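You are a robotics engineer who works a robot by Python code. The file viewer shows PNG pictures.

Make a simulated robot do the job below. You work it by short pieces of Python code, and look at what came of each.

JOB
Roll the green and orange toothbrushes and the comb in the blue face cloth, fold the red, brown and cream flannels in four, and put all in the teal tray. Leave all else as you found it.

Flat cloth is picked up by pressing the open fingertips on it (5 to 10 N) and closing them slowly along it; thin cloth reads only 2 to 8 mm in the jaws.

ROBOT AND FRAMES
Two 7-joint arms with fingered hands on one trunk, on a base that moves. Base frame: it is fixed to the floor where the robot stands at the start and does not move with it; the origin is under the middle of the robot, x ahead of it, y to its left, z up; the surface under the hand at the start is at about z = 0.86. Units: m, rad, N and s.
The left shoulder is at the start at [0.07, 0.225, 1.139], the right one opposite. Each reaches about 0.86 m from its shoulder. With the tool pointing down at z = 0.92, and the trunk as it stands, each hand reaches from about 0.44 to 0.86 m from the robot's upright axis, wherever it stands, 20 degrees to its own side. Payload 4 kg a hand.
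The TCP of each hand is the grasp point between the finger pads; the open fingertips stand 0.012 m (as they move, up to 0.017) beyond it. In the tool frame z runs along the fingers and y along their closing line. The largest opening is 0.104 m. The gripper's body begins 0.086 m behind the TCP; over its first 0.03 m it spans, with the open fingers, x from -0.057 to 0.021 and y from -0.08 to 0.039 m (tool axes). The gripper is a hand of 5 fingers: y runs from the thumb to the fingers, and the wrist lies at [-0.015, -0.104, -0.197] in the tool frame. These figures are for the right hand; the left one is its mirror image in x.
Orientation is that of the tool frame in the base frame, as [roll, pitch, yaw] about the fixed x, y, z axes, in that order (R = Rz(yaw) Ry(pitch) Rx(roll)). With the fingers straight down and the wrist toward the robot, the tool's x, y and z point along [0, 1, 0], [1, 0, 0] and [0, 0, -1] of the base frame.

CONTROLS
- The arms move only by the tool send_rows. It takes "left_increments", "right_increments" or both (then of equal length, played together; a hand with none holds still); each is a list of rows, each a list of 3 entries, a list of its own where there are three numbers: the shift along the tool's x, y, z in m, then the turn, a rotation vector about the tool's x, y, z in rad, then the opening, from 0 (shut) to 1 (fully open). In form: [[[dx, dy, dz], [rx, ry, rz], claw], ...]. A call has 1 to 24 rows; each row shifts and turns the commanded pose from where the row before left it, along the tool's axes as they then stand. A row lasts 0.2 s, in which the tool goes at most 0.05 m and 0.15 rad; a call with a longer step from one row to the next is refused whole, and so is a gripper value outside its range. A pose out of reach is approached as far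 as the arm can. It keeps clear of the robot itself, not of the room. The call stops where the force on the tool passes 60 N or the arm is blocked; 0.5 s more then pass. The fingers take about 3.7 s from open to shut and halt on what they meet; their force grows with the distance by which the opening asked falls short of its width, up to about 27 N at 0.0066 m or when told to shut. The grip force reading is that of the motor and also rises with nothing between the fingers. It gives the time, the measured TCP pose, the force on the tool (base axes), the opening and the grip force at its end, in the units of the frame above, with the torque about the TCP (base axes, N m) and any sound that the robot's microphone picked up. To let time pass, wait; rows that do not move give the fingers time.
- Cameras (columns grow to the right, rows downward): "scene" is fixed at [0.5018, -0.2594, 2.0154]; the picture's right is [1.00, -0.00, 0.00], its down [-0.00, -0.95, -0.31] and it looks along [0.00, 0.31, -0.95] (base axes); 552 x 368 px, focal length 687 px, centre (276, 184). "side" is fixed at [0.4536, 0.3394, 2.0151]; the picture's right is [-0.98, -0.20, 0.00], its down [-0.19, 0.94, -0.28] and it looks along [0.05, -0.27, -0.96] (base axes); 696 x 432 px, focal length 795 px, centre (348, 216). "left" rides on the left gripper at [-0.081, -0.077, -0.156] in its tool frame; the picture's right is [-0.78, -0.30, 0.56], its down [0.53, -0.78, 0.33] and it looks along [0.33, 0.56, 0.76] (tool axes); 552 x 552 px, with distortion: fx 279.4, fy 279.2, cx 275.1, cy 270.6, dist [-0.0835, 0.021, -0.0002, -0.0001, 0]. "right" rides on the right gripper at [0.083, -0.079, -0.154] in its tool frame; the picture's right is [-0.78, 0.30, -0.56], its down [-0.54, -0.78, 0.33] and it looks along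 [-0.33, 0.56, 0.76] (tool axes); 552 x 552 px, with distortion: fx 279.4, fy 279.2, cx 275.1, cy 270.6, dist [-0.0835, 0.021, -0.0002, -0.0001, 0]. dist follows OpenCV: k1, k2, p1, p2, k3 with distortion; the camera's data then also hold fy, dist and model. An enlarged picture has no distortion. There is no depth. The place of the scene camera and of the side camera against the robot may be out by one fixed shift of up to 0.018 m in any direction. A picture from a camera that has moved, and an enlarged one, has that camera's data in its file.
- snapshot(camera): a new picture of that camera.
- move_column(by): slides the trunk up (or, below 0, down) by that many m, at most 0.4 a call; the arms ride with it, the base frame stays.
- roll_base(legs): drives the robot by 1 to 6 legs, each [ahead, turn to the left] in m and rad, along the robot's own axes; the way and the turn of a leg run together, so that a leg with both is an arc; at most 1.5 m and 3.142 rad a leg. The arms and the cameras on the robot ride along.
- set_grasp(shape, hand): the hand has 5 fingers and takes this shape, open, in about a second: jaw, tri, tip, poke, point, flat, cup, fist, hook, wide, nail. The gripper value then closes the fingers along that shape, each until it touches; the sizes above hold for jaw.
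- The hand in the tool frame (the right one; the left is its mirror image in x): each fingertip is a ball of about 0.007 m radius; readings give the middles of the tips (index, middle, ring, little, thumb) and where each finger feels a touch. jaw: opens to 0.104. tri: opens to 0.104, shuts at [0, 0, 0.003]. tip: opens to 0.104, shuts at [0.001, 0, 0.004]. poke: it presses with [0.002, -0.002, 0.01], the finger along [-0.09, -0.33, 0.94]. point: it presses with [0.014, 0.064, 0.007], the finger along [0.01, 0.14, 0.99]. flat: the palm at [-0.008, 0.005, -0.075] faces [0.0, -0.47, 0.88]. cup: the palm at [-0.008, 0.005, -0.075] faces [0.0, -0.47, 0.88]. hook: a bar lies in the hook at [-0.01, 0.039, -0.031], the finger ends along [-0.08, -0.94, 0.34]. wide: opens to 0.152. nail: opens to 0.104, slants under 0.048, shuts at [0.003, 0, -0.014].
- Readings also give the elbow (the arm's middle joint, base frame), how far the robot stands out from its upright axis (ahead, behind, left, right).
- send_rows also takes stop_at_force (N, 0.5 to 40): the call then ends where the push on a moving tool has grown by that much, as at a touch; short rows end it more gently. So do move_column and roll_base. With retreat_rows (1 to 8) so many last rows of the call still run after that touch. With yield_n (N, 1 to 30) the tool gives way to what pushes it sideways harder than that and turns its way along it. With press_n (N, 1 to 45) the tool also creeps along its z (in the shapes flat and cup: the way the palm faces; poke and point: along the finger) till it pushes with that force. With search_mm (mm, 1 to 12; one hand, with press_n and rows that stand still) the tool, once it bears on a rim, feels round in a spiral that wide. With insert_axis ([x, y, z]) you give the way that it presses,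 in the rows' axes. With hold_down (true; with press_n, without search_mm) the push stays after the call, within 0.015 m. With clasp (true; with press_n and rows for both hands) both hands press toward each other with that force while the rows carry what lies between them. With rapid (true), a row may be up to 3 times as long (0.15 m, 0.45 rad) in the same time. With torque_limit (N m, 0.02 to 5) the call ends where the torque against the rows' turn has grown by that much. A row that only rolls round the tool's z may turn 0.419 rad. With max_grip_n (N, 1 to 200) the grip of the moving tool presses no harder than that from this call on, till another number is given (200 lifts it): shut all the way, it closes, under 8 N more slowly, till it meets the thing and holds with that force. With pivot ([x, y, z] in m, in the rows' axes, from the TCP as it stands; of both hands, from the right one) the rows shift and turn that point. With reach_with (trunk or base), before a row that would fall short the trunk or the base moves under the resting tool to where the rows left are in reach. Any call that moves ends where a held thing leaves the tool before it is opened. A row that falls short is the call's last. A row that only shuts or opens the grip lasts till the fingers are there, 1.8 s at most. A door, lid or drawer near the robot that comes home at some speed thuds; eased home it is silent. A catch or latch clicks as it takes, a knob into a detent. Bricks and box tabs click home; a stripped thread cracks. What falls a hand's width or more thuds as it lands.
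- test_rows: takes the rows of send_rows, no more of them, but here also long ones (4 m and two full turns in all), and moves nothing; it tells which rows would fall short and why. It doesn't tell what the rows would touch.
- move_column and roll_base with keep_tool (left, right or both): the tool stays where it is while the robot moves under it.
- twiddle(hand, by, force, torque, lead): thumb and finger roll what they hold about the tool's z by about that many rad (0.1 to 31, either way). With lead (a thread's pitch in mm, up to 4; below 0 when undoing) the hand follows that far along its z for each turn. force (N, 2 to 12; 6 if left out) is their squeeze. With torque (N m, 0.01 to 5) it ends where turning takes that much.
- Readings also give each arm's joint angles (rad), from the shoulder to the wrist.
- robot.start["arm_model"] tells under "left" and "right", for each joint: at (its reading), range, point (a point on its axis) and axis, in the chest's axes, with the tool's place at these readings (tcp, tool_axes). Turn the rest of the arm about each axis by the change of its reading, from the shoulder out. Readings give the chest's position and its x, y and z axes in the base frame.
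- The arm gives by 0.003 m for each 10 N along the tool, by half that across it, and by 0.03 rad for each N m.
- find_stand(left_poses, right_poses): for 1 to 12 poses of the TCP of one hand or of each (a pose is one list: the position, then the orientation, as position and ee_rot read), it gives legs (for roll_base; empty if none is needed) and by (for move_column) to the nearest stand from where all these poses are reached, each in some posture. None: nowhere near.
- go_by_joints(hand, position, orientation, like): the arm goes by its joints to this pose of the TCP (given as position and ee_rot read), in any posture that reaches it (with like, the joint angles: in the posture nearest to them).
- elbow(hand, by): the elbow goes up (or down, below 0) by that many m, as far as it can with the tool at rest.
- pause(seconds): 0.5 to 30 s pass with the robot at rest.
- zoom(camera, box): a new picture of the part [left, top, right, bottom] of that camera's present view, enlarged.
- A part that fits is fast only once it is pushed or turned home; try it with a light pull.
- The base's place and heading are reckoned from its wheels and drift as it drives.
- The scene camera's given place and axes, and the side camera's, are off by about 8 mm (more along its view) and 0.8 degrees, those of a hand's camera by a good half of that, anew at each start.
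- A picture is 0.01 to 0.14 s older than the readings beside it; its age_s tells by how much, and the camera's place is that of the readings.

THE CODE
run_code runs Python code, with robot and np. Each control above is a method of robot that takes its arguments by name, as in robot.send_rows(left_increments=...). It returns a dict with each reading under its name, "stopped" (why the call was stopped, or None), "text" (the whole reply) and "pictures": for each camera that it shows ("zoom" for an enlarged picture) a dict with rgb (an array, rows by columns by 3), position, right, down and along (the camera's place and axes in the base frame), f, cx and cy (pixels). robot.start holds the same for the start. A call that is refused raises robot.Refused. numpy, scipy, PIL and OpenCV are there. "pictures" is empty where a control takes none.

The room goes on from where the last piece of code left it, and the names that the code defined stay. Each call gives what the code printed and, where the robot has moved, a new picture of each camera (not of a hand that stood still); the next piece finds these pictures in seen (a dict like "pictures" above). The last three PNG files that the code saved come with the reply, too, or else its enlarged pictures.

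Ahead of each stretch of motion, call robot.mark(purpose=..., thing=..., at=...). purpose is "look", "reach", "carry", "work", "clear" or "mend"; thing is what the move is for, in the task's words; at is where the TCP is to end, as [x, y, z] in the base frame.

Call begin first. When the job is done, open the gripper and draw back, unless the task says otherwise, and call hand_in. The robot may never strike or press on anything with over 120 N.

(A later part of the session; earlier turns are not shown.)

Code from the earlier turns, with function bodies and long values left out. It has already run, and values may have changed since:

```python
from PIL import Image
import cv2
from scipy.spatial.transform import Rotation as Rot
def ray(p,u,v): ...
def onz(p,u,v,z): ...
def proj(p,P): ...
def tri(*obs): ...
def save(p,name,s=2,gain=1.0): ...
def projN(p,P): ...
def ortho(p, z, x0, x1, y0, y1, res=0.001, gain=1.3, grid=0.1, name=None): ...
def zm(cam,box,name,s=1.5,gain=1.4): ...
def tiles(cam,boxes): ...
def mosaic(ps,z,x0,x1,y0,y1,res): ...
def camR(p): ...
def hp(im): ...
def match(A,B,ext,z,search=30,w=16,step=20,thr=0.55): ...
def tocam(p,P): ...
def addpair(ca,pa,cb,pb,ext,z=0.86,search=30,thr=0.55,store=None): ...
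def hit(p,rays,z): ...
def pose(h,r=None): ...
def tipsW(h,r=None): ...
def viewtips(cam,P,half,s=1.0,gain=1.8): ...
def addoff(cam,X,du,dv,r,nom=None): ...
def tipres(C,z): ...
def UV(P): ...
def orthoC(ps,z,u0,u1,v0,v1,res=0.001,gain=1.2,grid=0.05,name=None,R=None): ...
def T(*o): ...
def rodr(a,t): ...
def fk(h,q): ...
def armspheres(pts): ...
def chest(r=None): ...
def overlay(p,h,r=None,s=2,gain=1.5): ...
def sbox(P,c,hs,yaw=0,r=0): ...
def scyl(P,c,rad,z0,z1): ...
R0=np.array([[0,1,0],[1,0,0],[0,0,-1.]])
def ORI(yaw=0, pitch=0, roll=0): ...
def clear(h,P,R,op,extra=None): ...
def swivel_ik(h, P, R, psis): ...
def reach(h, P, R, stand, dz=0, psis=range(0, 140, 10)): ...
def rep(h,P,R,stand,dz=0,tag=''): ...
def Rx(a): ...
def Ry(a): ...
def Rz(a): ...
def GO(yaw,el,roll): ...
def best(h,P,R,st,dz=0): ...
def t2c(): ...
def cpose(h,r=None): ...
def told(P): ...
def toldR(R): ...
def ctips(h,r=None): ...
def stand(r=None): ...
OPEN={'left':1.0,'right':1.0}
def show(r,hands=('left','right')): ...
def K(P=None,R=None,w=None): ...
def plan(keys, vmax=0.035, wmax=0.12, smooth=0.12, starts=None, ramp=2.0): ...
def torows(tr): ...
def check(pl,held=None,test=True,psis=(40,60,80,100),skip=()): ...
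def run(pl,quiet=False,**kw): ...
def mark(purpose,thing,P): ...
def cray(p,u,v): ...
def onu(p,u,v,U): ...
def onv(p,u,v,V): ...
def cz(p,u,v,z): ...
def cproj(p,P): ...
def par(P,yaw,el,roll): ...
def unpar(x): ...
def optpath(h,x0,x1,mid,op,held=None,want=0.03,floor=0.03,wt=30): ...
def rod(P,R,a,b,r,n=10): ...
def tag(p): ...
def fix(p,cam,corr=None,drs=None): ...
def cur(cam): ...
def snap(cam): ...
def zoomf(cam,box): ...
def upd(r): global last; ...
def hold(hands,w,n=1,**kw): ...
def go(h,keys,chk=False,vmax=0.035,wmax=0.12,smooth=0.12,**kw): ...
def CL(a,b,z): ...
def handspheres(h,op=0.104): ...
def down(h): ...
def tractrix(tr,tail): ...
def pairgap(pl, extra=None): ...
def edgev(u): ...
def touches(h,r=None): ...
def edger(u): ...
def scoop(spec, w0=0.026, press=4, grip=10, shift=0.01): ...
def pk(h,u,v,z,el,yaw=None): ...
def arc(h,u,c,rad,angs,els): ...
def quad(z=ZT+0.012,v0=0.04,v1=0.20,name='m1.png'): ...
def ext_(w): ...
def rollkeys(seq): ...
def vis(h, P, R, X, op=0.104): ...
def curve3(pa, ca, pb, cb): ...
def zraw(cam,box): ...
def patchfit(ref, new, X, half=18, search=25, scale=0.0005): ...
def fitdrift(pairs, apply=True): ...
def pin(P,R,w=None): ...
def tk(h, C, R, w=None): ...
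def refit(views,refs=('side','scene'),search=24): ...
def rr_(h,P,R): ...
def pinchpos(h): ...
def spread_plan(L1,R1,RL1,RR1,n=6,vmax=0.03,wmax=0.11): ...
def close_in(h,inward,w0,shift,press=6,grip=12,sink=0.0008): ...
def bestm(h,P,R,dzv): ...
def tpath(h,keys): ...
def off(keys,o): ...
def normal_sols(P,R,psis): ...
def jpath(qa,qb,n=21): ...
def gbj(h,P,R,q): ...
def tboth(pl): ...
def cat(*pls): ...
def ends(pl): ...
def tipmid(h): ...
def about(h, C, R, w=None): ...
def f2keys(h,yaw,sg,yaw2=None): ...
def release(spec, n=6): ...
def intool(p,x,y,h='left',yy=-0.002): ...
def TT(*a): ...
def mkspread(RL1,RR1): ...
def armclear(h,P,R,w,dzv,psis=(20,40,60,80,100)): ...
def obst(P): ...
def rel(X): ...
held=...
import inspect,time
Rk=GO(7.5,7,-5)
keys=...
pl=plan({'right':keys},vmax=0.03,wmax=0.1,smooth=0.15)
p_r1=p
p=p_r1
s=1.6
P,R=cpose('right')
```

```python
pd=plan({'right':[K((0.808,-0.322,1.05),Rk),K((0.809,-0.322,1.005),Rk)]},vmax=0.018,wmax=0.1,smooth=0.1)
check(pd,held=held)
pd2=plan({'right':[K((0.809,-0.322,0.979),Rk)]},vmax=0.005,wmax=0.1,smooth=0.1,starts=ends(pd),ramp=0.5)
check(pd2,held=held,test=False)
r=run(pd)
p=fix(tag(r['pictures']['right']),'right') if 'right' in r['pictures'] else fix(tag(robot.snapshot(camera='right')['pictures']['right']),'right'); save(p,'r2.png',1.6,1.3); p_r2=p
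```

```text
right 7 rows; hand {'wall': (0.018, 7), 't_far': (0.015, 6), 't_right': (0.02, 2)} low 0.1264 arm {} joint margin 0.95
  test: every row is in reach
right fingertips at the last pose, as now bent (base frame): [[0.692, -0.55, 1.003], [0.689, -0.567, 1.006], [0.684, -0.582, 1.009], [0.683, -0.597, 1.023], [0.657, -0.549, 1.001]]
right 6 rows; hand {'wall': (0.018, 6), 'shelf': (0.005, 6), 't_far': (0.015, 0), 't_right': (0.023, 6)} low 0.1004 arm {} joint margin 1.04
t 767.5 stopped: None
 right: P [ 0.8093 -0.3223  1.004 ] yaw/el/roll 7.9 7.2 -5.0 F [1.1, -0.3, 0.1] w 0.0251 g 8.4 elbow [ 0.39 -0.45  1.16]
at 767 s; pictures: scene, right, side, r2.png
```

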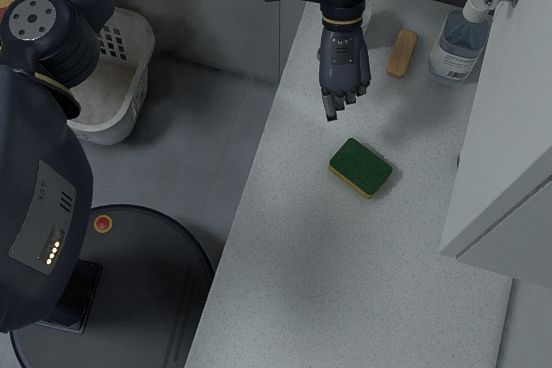

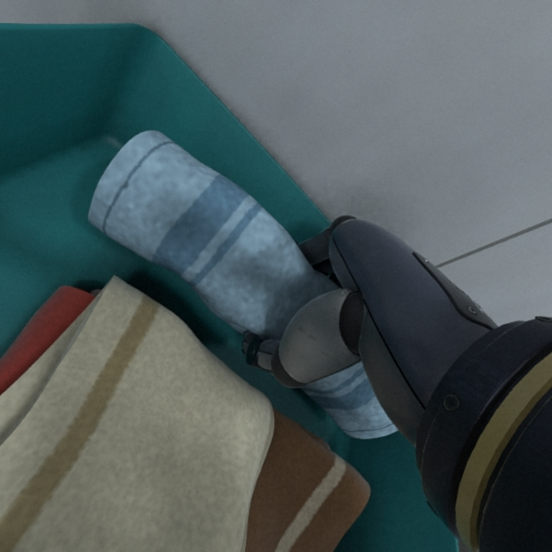

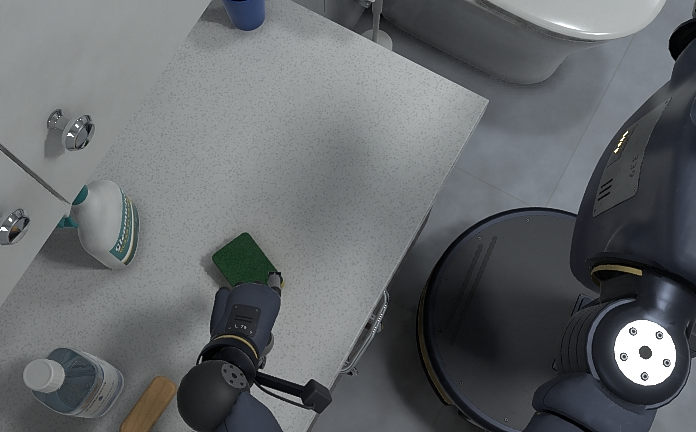

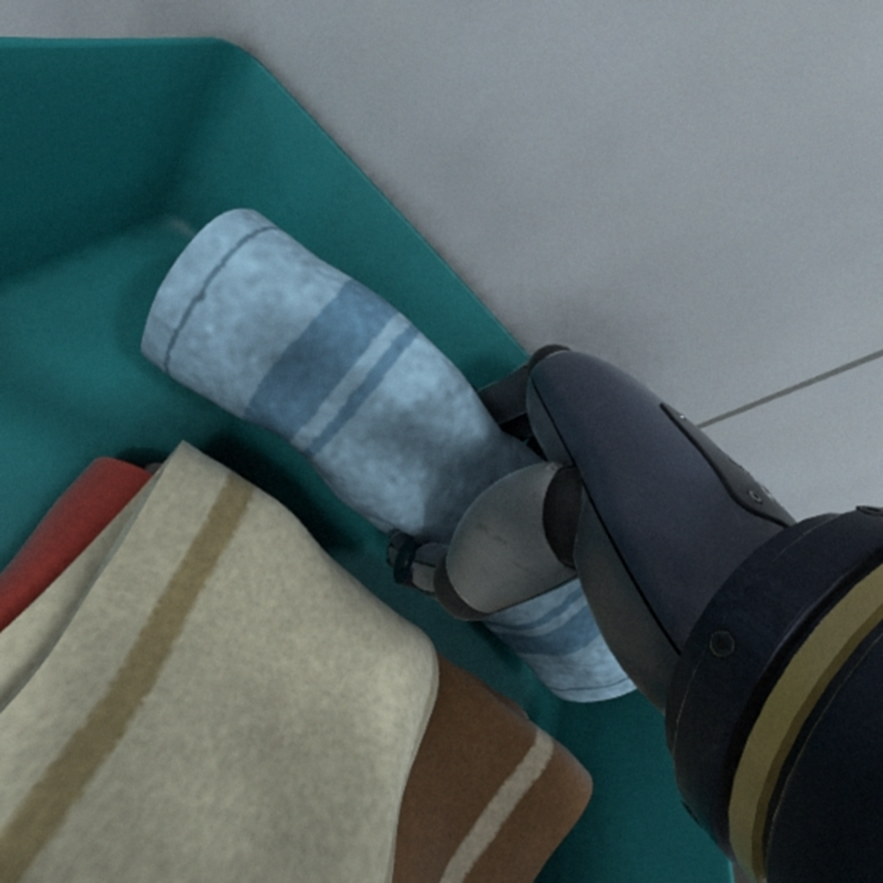

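```python
pd2=plan({'right':[K((0.809,-0.322,0.978),Rk)]},vmax=0.005,wmax=0.1,smooth=0.1,ramp=0.5)
r=run(pd2,stop_at_force=6)
print(r['text'][:1500])
p=fix(tag(robot.snapshot(camera='right')['pictures']['right']),'right'); save(p,'r3.png',1.6,1.4); p_r3=p
print(ctips('right'))
```

```text
t 769.2 stopped: None
 right: P [ 0.8087 -0.3216  0.9784] yaw/el/roll 7.4 6.9 -5.1 F [0.1, -0.7, -0.3] w 0.0251 g 9.0 elbow [ 0.39 -0.45  1.16]
time_s: 769.2
left_position: [0.5934, 0.2102, 0.9906]
left_ee_rot: [3.136, -0.003, 0.035]
left_contact_force: [-0.4, 0.3, 0.6]
left_moment: [0.05, -0.15, 0.04]
left_gripper_width: 0.0407
left_grasp_force: 0.1
left_shape: nail
left_fingertips: [[-0.0012, 0.0279, -0.0138], [0.0089, -0.004, -0.0471], [0.0249, -0.0071, -0.0558], [0.0373, -0.0081, -0.0618], [-0.0017, -0.0276, -0.0149]]
left_joint angles: [1.702, 1.422, -1.758, 1.88, 2.107, -1.11, -1.0]
left_elbow: [0.351, 0.495, 1.206]
right_position: [0.6745, -0.5522, 0.9784]
right_ee_rot: [3.021, 0.088, 1.382]
right_contact_force: [0.1, -0.7, -0.3]
right_moment: [0.1, -0.13, -0.1]
right_gripper_width: 0.0251
right_grasp_force: 9.0
right_shape: jaw
right_fingertips: [[0.0059, 0.0168, 0.0022], [-0.0102, 0.0166, 0.0027], [-0.0269, 0.0142, -0.0005], [-0.043, 0.018, -0.0116], [0.0013, -0.0186, 0.002]]
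right_joint angles: [1.326, 1.002, -1.316, 1.37, 1.07, -0.897, 0.408]
right_elbow: [0.239, -0.547, 1.159]
right joints allow a turn about the tool's z of: [2.094, -1.222]
trunk travel left (down, up): [-0.696, 0.244]
robot x, y, heading: [0.0967, -0.0112, -0.226]
stands out: [0.74, 0.27, 0.61, 0.56]
chest position: [0.0949, -0.0097, 1.2007]
chest axes: [[0.9754, -0.2204, -0.0002], [0.2204, 0.9754, 0.0], [0.0002, 0.0, 1.0]]
[[ 0.8248 -0.3137  0.9777]
 [ 0.8266 -0.3297  0.9786]
 [ 0.8258 -0.3463  0.983 ]
 [ 0.83   -0.3609  0.9958]
 [ 0.7905 -0.3228  0.9741]]
at 770 s; pictures: scene, right, side, r3.png
```

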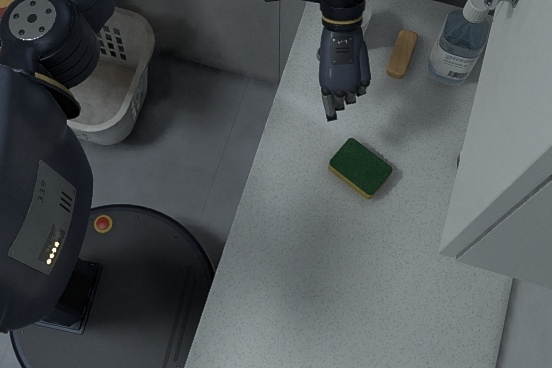

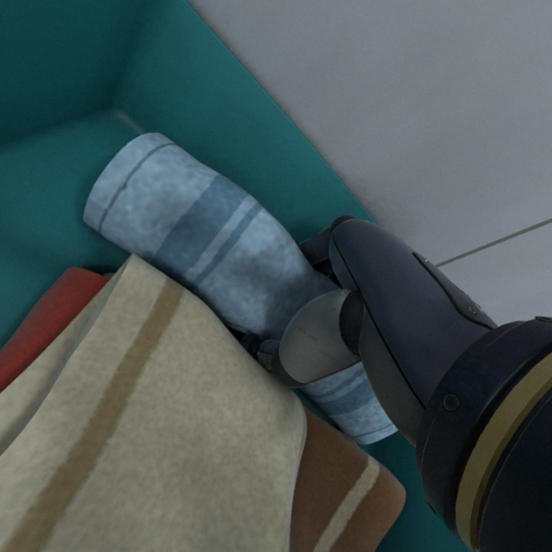

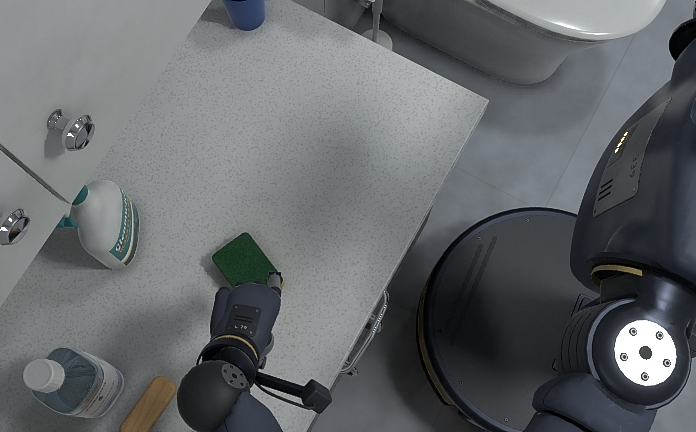

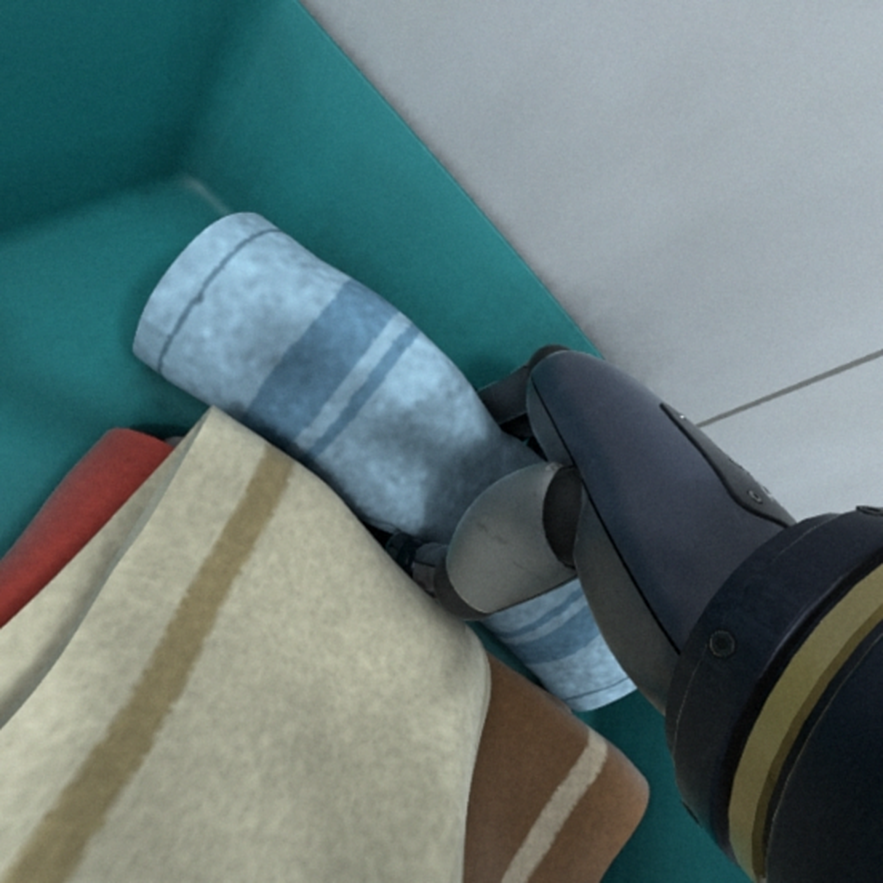

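```python
for u in (0.809,0.806,0.803):
  for yaw,el in ((7.5,7),(3,8),(3,12),(0,12),(0,16),(0,20)):
    out=[]
    for w in (0.05,0.064,0.075,0.085):
        d,_=clear('right',np.array([u,-0.322,0.979]),GO(yaw,el,-5),w); out.append((w,round(d['t_far'],3),round(d['t_near'],3),round(d['shelf'],3)))
    print(u,yaw,el,out)
```

```text
0.809 7.5 7 [(0.05, 0.008, 0.065, 0.008), (0.064, 0.004, 0.065, 0.007), (0.075, 0.001, 0.065, 0.007), (0.085, -0.003, 0.065, 0.006)]
0.809 3 8 [(0.05, 0.011, 0.066, 0.008), (0.064, 0.008, 0.066, 0.007), (0.075, 0.005, 0.066, 0.006), (0.085, 0.001, 0.066, 0.005)]
0.809 3 12 [(0.05, 0.015, 0.054, 0.005), (0.064, 0.011, 0.054, 0.004), (0.075, 0.007, 0.054, 0.003), (0.085, 0.004, 0.054, 0.002)]
0.809 0 12 [(0.05, 0.016, 0.056, 0.005), (0.064, 0.012, 0.056, 0.004), (0.075, 0.008, 0.056, 0.003), (0.085, 0.004, 0.056, 0.002)]
0.809 0 16 [(0.05, 0.019, 0.043, 0.003), (0.064, 0.014, 0.043, 0.001), (0.075, 0.01, 0.043, -0.0), (0.085, 0.006, 0.043, -0.002)]
0.809 0 20 [(0.05, 0.021, 0.03, 0.001), (0.064, 0.016, 0.03, -0.001), (0.075, 0.012, 0.03, -0.003), (0.085, 0.008, 0.03, -0.005)]
0.806 7.5 7 [(0.05, 0.011, 0.063, 0.008), (0.064, 0.007, 0.063, 0.007), (0.075, 0.004, 0.063, 0.007), (0.085, 0.0, 0.063, 0.006)]
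0.806 3 8 [(0.05, 0.014, 0.065, 0.008), (0.064, 0.011, 0.065, 0.007), (0.075, 0.008, 0.065, 0.006), (0.085, 0.004, 0.065, 0.005)]
0.806 3 12 [(0.05, 0.018, 0.052, 0.005), (0.064, 0.014, 0.052, 0.004), (0.075, 0.01, 0.052, 0.003), (0.085, 0.007, 0.052, 0.002)]
0.806 0 12 [(0.05, 0.019, 0.054, 0.005), (0.064, 0.015, 0.054, 0.004), (0.075, 0.011, 0.054, 0.003), (0.085, 0.007, 0.054, 0.002)]
0.806 0 16 [(0.05, 0.022, 0.041, 0.003), (0.064, 0.017, 0.041, 0.001), (0.075, 0.013, 0.041, -0.0), (0.085, 0.009, 0.041, -0.002)]
0.806 0 20 [(0.05, 0.024, 0.029, 0.001), (0.064, 0.019, 0.029, -0.001), (0.075, 0.015, 0.029, -0.003), (0.085, 0.011, 0.029, -0.005)]
0.803 7.5 7 [(0.05, 0.014, 0.061, 0.008), (0.064, 0.01, 0.061, 0.007), (0.075, 0.007, 0.061, 0.007), (0.085, 0.003, 0.061, 0.006)]
0.803 3 8 [(0.05, 0.017, 0.063, 0.008), (0.064, 0.014, 0.063, 0.007), (0.075, 0.011, 0.063, 0.006), (0.085, 0.007, 0.063, 0.005)]
0.803 3 12 [(0.05, 0.021, 0.051, 0.005), (0.064, 0.017, 0.051, 0.004), (0.075, 0.013, 0.051, 0.003), (0.085, 0.01, 0.051, 0.002)]
0.803 0 12 [(0.05, 0.022, 0.052, 0.005), (0.064, 0.018, 0.052, 0.004), (0.075, 0.014, 0.052, 0.003), (0.085, 0.01, 0.052, 0.002)]
0.803 0 16 [(0.05, 0.025, 0.04, 0.003), (0.064, 0.02, 0.04, 0.001), (0.075, 0.016, 0.04, -0.0), (0.085, 0.012, 0.04, -0.002)]
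0.803 0 20 [(0.05, 0.027, 0.027, 0.001), (0.064, 0.022, 0.027, -0.001), (0.075, 0.018, 0.027, -0.003), (0.085, 0.014, 0.027, -0.005)]
at 770 s; pictures: none, as the robot has not moved
```

```python
mark('clear','the roll in the teal tray',(0.79,-0.322,1.12))
P0,R0c=cpose('right')
ws=[0.028,0.033,0.038,0.044,0.05,0.055,0.06,0.066,0.066]
tr=[(P0,R0c,OPEN['right'])]
for i,w in enumerate(ws):
    f=np.clip((i-2)/5,0,1)
    tr.append((np.array([0.809,-0.322,0.9785]),GO(7.5-4.5*f,7+2*f,-5),w/0.104))
po={'right':tr}; check(po,test=False)
r=run(po)
p=fix(tag(robot.snapshot(camera='right')['pictures']['right']),'right'); save(p,'r4.png',1.6,1.4); p_r4=p
print(ctips('right')); print([l for l in r['text'].split('\n') if 'touch' in l])
```

```text
right 9 rows; hand {'wall': (0.01, 8), 'shelf': (0.005, 8), 't_far': (0.008, 9)} low 0.1007 arm {} joint margin 1.07
t 772.4 stopped: None
 right: P [ 0.8092 -0.3227  0.9817] yaw/el/roll 3.0 8.8 -5.0 F [2.8, -3.0, 5.7] w 0.0692 g 0.1 elbow [ 0.39 -0.45  1.16]
  right_touch [None, None, None, None, [0.0034, -0.0492, 0.01]]
[[ 0.8489 -0.3146  0.984 ]
 [ 0.8504 -0.333   0.9844]
 [ 0.8502 -0.3471  0.9889]
 [ 0.8505 -0.3615  1.003 ]
 [ 0.7663 -0.3254  0.9725]]
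['right_touch: [-, -, -, -, [0.0034, -0.0492, 0.01]]']
at 772 s; pictures: scene, right, side, r4.png
```

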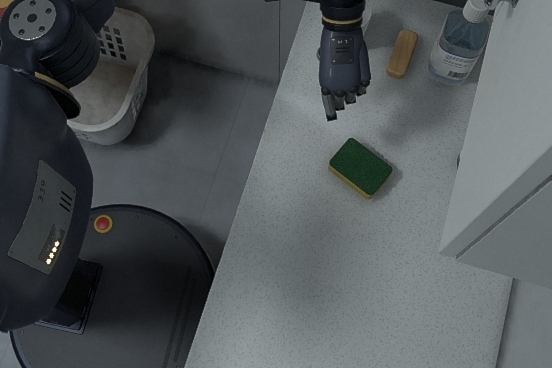

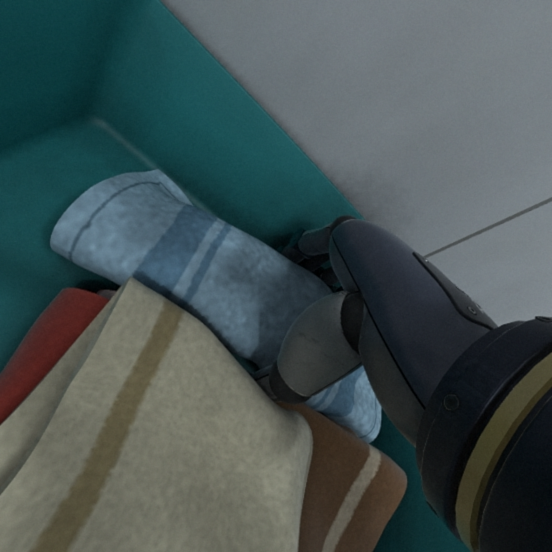

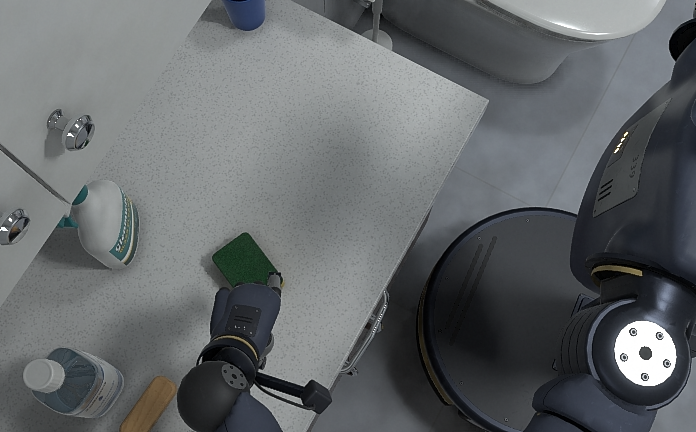

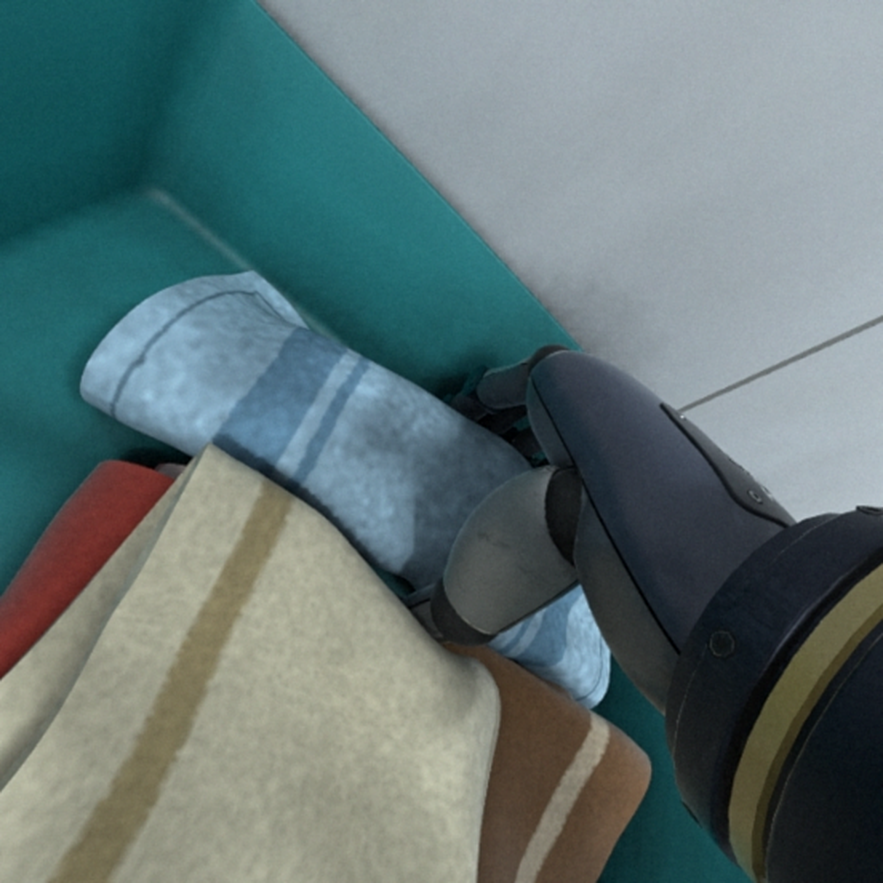

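```python
keys=[K((0.810,-0.322,1.0),GO(3,9,-5),0.068),K((0.809,-0.322,1.04),GO(3,9,-5),0.068),K((0.80,-0.322,1.075),GO(3,8,-4),0.068),K((0.775,-0.322,1.11),GO(3,5,-2),0.068)]
pu=plan({'right':keys},vmax=0.012,wmax=0.1,smooth=0.1,ramp=3)
check(pu)
mark('clear','the roll in the teal tray',(0.775,-0.322,1.11))
r=run(pu)
p=fix(tag(robot.snapshot(camera='right')['pictures']['right']),'right'); save(p,'r5.png',1.6,1.3); p_r5=p
print([l for l in r['text'].split('\n') if 'touch' in l])
```

```text
right 15 rows; hand {'wall': (0.009, 1), 'shelf': (0.009, 0), 't_far': (0.007, 3)} low 0.1041 arm {} joint margin 0.83
  test: every row is in reach
right fingertips at the last pose, as now bent (base frame): [[0.682, -0.546, 1.106], [0.677, -0.563, 1.107], [0.673, -0.578, 1.111], [0.67, -0.592, 1.124], [0.599, -0.531, 1.1]]
t 775.8 stopped: None
 right: P [ 0.7745 -0.3219  1.1069] yaw/el/roll 2.8 5.4 -2.1 F [0.1, -0.4, -1.6] w 0.068 g 0.0 elbow [ 0.38 -0.46  1.2 ]
[]
at 776 s; pictures: scene, right, side, r5.png
```

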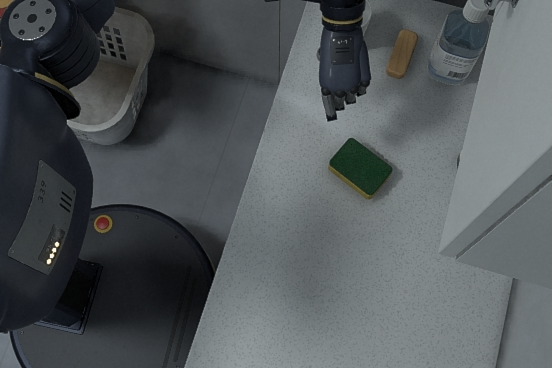

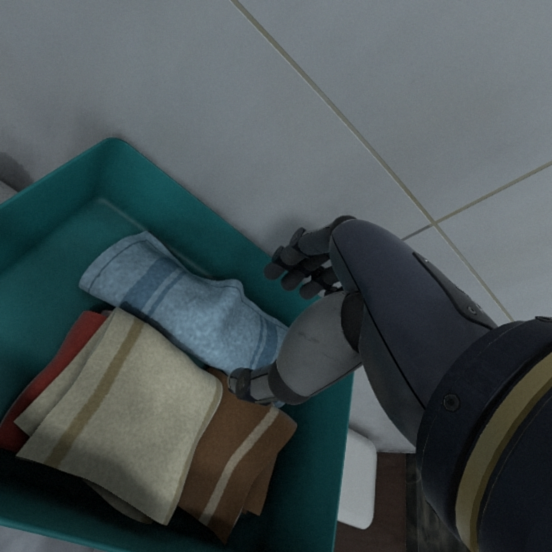

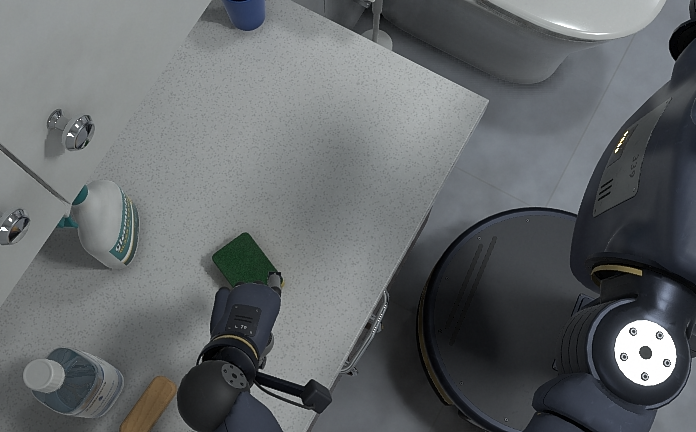

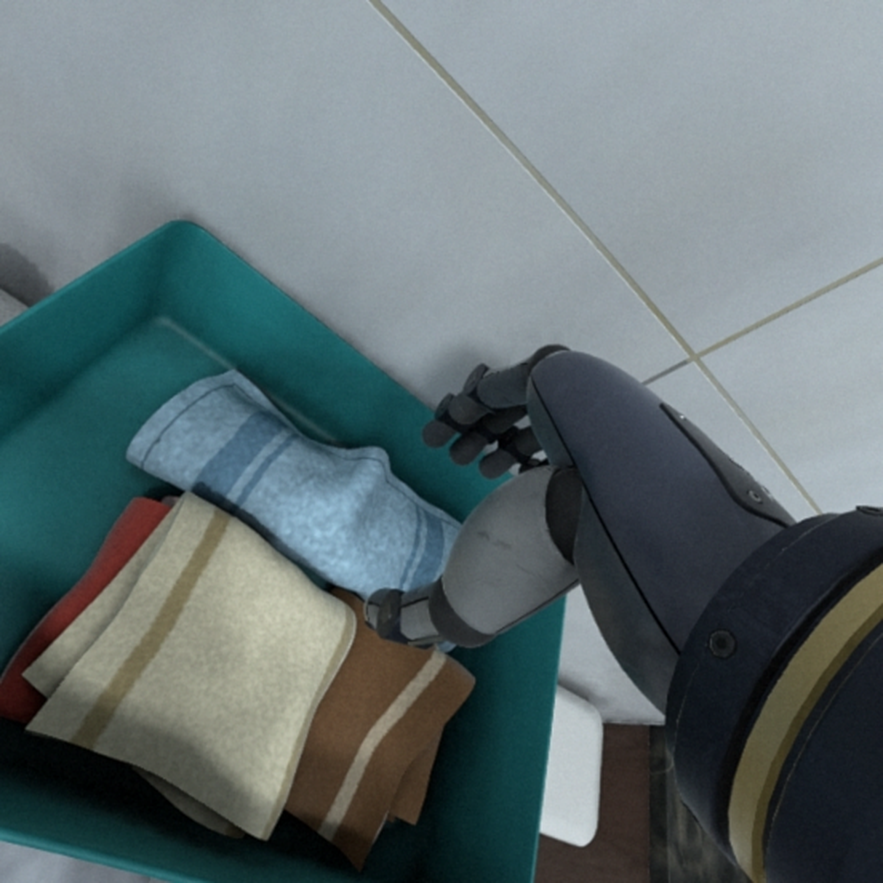

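```python
z1=zoomf('right',(60,200,320,460)); save(z1,'z1.png',1.8,1.6)
z2=zoomf('right',(0,270,300,552)); save(z2,'z2.png',1.8,1.6)
z3=zoomf('right',(150,230,300,380)); save(z3,'z3.png',1.8,1.6)
p=p_r5; s=1.6
for nm,(x,y) in dict(Lfront=(127,458),Lback=(236,370),e1=(305,435),bulge=(382,450),e2=(460,525),front=(330,582),Rfront=(445,650)).items():
    print(nm,[cz(p,x/s,y/s,z).round(3) for z in (0.97,0.985,1.0)])
```

```text
Lfront [array([ 0.778, -0.199,  0.97 ]), array([ 0.772, -0.201,  0.985]), array([ 0.767, -0.204,  1.   ])]
Lback [array([ 0.872, -0.212,  0.97 ]), array([ 0.862, -0.213,  0.985]), array([ 0.852, -0.215,  1.   ])]
e1 [array([ 0.861, -0.278,  0.97 ]), array([ 0.851, -0.276,  0.985]), array([ 0.841, -0.274,  1.   ])]
bulge [array([ 0.891, -0.337,  0.97 ]), array([ 0.88 , -0.332,  0.985]), array([ 0.869, -0.327,  1.   ])]
e2 [array([ 0.875, -0.431,  0.97 ]), array([ 0.865, -0.421,  0.985]), array([ 0.854, -0.411,  1.   ])]
front [array([ 0.776, -0.344,  0.97 ]), array([ 0.771, -0.339,  0.985]), array([ 0.766, -0.334,  1.   ])]
Rfront [array([ 0.774, -0.449,  0.97 ]), array([ 0.769, -0.439,  0.985]), array([ 0.764, -0.428,  1.   ])]
at 776 s; pictures: z1.png, z2.png, z3.png
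```

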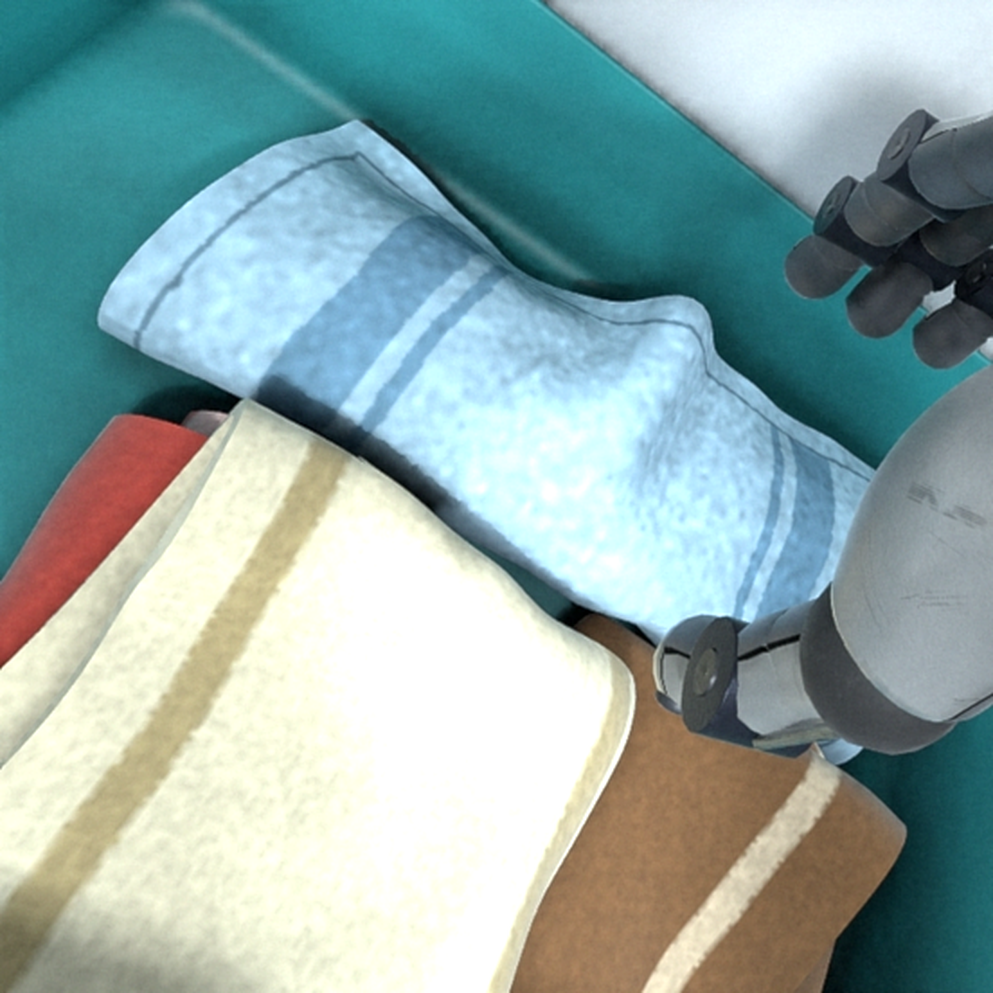

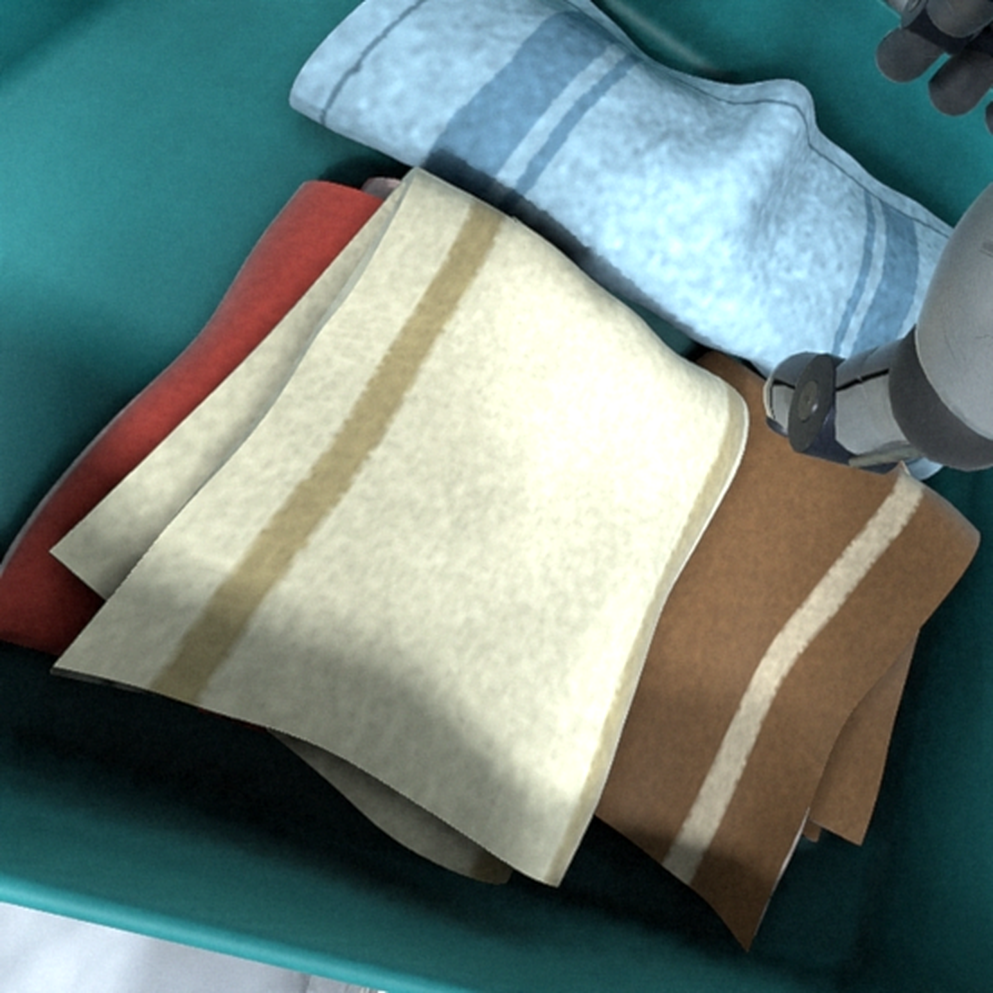

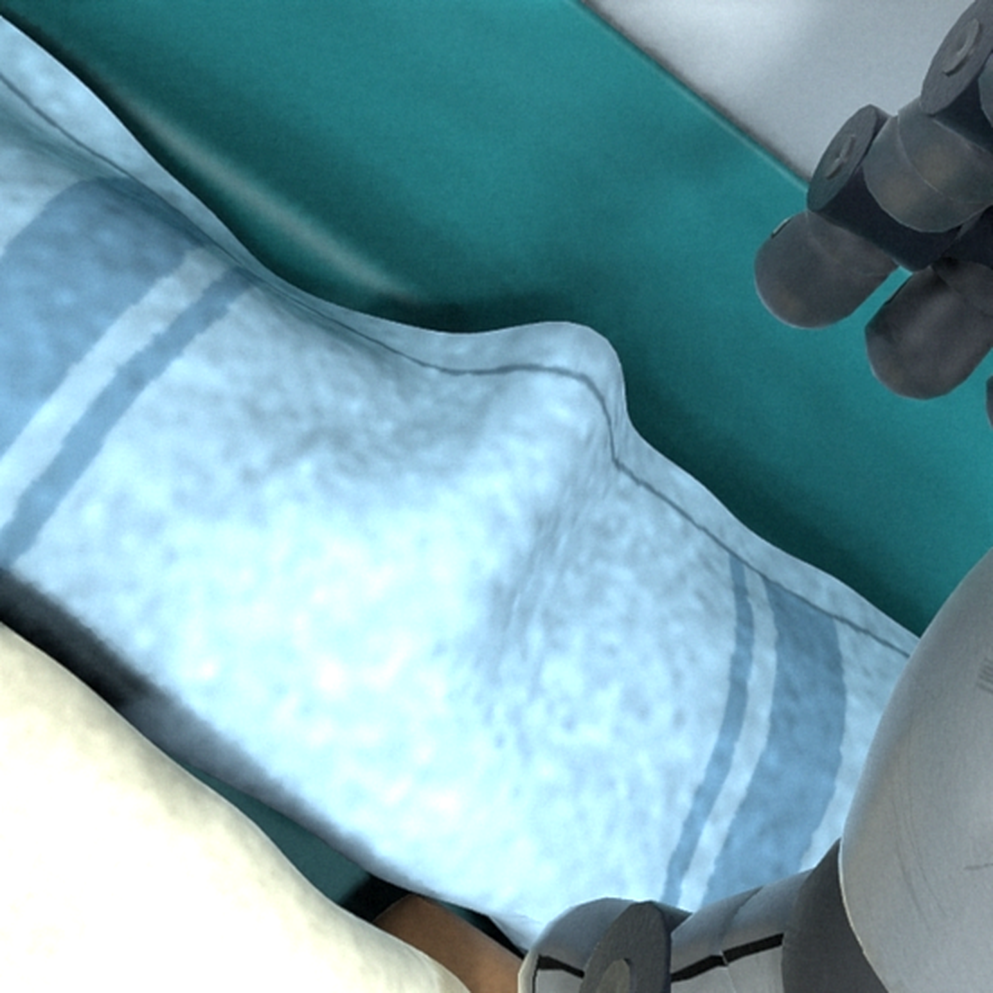

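```python
import os,glob
fs=sorted(glob.glob('*.png'),key=os.path.getmtime)
print(os.getcwd(),len(fs)); print([(f,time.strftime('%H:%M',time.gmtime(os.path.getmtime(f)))) for f in fs][-150:])
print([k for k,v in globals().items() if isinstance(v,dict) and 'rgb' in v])
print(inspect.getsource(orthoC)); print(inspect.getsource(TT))
```

```text
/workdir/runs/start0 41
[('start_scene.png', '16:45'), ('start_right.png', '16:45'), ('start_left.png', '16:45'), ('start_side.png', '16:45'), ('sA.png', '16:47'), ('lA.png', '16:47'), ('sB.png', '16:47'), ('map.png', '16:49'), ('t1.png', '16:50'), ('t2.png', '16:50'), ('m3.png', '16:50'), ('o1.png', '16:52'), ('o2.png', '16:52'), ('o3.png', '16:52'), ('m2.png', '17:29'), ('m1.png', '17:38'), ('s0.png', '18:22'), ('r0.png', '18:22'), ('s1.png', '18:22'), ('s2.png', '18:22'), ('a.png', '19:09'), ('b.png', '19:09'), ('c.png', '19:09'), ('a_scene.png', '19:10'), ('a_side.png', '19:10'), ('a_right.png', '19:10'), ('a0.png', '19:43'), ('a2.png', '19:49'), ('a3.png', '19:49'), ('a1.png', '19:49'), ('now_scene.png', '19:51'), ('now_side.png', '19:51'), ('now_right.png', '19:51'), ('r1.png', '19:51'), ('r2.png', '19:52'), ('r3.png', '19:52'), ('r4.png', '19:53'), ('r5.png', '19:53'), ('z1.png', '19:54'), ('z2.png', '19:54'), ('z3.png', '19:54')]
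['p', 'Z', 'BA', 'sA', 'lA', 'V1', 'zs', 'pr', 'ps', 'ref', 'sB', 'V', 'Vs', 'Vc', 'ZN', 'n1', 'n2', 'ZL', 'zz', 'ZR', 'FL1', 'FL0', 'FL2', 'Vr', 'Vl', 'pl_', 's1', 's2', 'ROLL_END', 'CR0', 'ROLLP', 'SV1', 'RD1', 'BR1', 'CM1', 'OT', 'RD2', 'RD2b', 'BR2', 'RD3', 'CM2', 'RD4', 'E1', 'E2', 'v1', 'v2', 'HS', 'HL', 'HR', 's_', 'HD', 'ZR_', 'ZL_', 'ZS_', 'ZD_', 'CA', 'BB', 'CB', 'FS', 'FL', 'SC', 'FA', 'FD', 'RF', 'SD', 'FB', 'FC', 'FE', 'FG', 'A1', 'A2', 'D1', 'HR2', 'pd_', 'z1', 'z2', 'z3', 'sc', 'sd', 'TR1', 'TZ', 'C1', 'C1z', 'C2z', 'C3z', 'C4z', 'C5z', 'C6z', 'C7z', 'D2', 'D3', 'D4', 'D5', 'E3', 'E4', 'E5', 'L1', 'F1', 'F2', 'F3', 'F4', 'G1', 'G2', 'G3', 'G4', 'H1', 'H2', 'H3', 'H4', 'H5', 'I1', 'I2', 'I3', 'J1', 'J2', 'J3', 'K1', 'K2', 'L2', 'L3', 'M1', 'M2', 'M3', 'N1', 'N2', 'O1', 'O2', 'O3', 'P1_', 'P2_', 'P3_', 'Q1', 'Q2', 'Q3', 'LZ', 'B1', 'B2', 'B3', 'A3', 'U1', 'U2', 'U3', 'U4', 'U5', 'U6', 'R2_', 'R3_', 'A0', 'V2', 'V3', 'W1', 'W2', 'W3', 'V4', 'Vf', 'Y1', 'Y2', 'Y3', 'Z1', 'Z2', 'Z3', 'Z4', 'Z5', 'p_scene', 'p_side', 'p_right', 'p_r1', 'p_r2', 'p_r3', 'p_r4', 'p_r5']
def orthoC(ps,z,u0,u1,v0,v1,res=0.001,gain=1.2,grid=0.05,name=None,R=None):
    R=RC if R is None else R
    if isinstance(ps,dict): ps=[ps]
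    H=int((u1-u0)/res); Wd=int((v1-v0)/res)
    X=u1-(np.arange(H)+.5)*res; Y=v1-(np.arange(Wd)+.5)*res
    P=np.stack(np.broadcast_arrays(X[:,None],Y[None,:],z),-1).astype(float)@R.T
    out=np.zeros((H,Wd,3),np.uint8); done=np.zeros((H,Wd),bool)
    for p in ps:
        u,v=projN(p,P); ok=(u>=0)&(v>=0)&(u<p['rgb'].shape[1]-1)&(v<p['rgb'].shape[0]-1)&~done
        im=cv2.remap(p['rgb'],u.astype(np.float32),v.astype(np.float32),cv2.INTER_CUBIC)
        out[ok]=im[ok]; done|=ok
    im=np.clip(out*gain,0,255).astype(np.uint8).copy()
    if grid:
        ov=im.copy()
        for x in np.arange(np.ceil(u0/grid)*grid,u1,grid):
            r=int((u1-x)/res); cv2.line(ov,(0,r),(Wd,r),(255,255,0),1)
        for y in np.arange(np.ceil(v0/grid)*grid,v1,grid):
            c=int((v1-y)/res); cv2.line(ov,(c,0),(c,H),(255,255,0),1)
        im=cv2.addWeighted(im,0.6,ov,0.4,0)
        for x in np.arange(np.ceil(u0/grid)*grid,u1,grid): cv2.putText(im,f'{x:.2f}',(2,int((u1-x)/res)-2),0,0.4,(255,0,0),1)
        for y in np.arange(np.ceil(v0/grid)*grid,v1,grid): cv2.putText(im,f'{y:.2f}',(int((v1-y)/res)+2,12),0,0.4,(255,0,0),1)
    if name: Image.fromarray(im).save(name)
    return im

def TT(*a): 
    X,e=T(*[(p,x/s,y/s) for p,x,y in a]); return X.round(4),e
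at 776 s; pictures: none, as the robot has not moved
```

```python
ims=[]
for nm in ['ROLL_END','ROLLP']:
    p=globals()[nm]; print(nm,p['rgb'].shape,np.round(p['position'],3),np.round(p['along'],2))
    ims.append(cv2.resize(np.clip(p['rgb']*1.3,0,255).astype(np.uint8),(700,int(700*p['rgb'].shape[0]/p['rgb'].shape[1]))))
H=max(i.shape[0] for i in ims); Image.fromarray(np.hstack([np.pad(i,((0,H-i.shape[0]),(0,0),(0,0))) for i in ims])).save('t1.png')
a=orthoC(p_r5,0.985,0.74,0.90,-0.50,-0.16,res=0.0004,gain=1.5,grid=0.02)
b=orthoC(p_r4,0.985,0.74,0.90,-0.50,-0.16,res=0.0004,gain=1.5,grid=0.02)
Image.fromarray(np.vstack([a,b])).save('t2.png')
ims=[cv2.resize(np.clip(globals()[n]['rgb']*1.3,0,255).astype(np.uint8),(450,450)) for n in ['Y1','Y2','Y3','Z1','Z2','Z3']]
Image.fromarray(np.vstack([np.hstack(ims[:3]),np.hstack(ims[3:])])).save('t3.png')
```

```text
ROLL_END (552, 552, 3) [ 0.288 -0.023  1.044] [ 0.85  0.09 -0.52]
ROLLP (432, 696, 3) [0.459 0.334 2.007] [ 0.06 -0.27 -0.96]
at 776 s; pictures: t1.png, t2.png, t3.png
```

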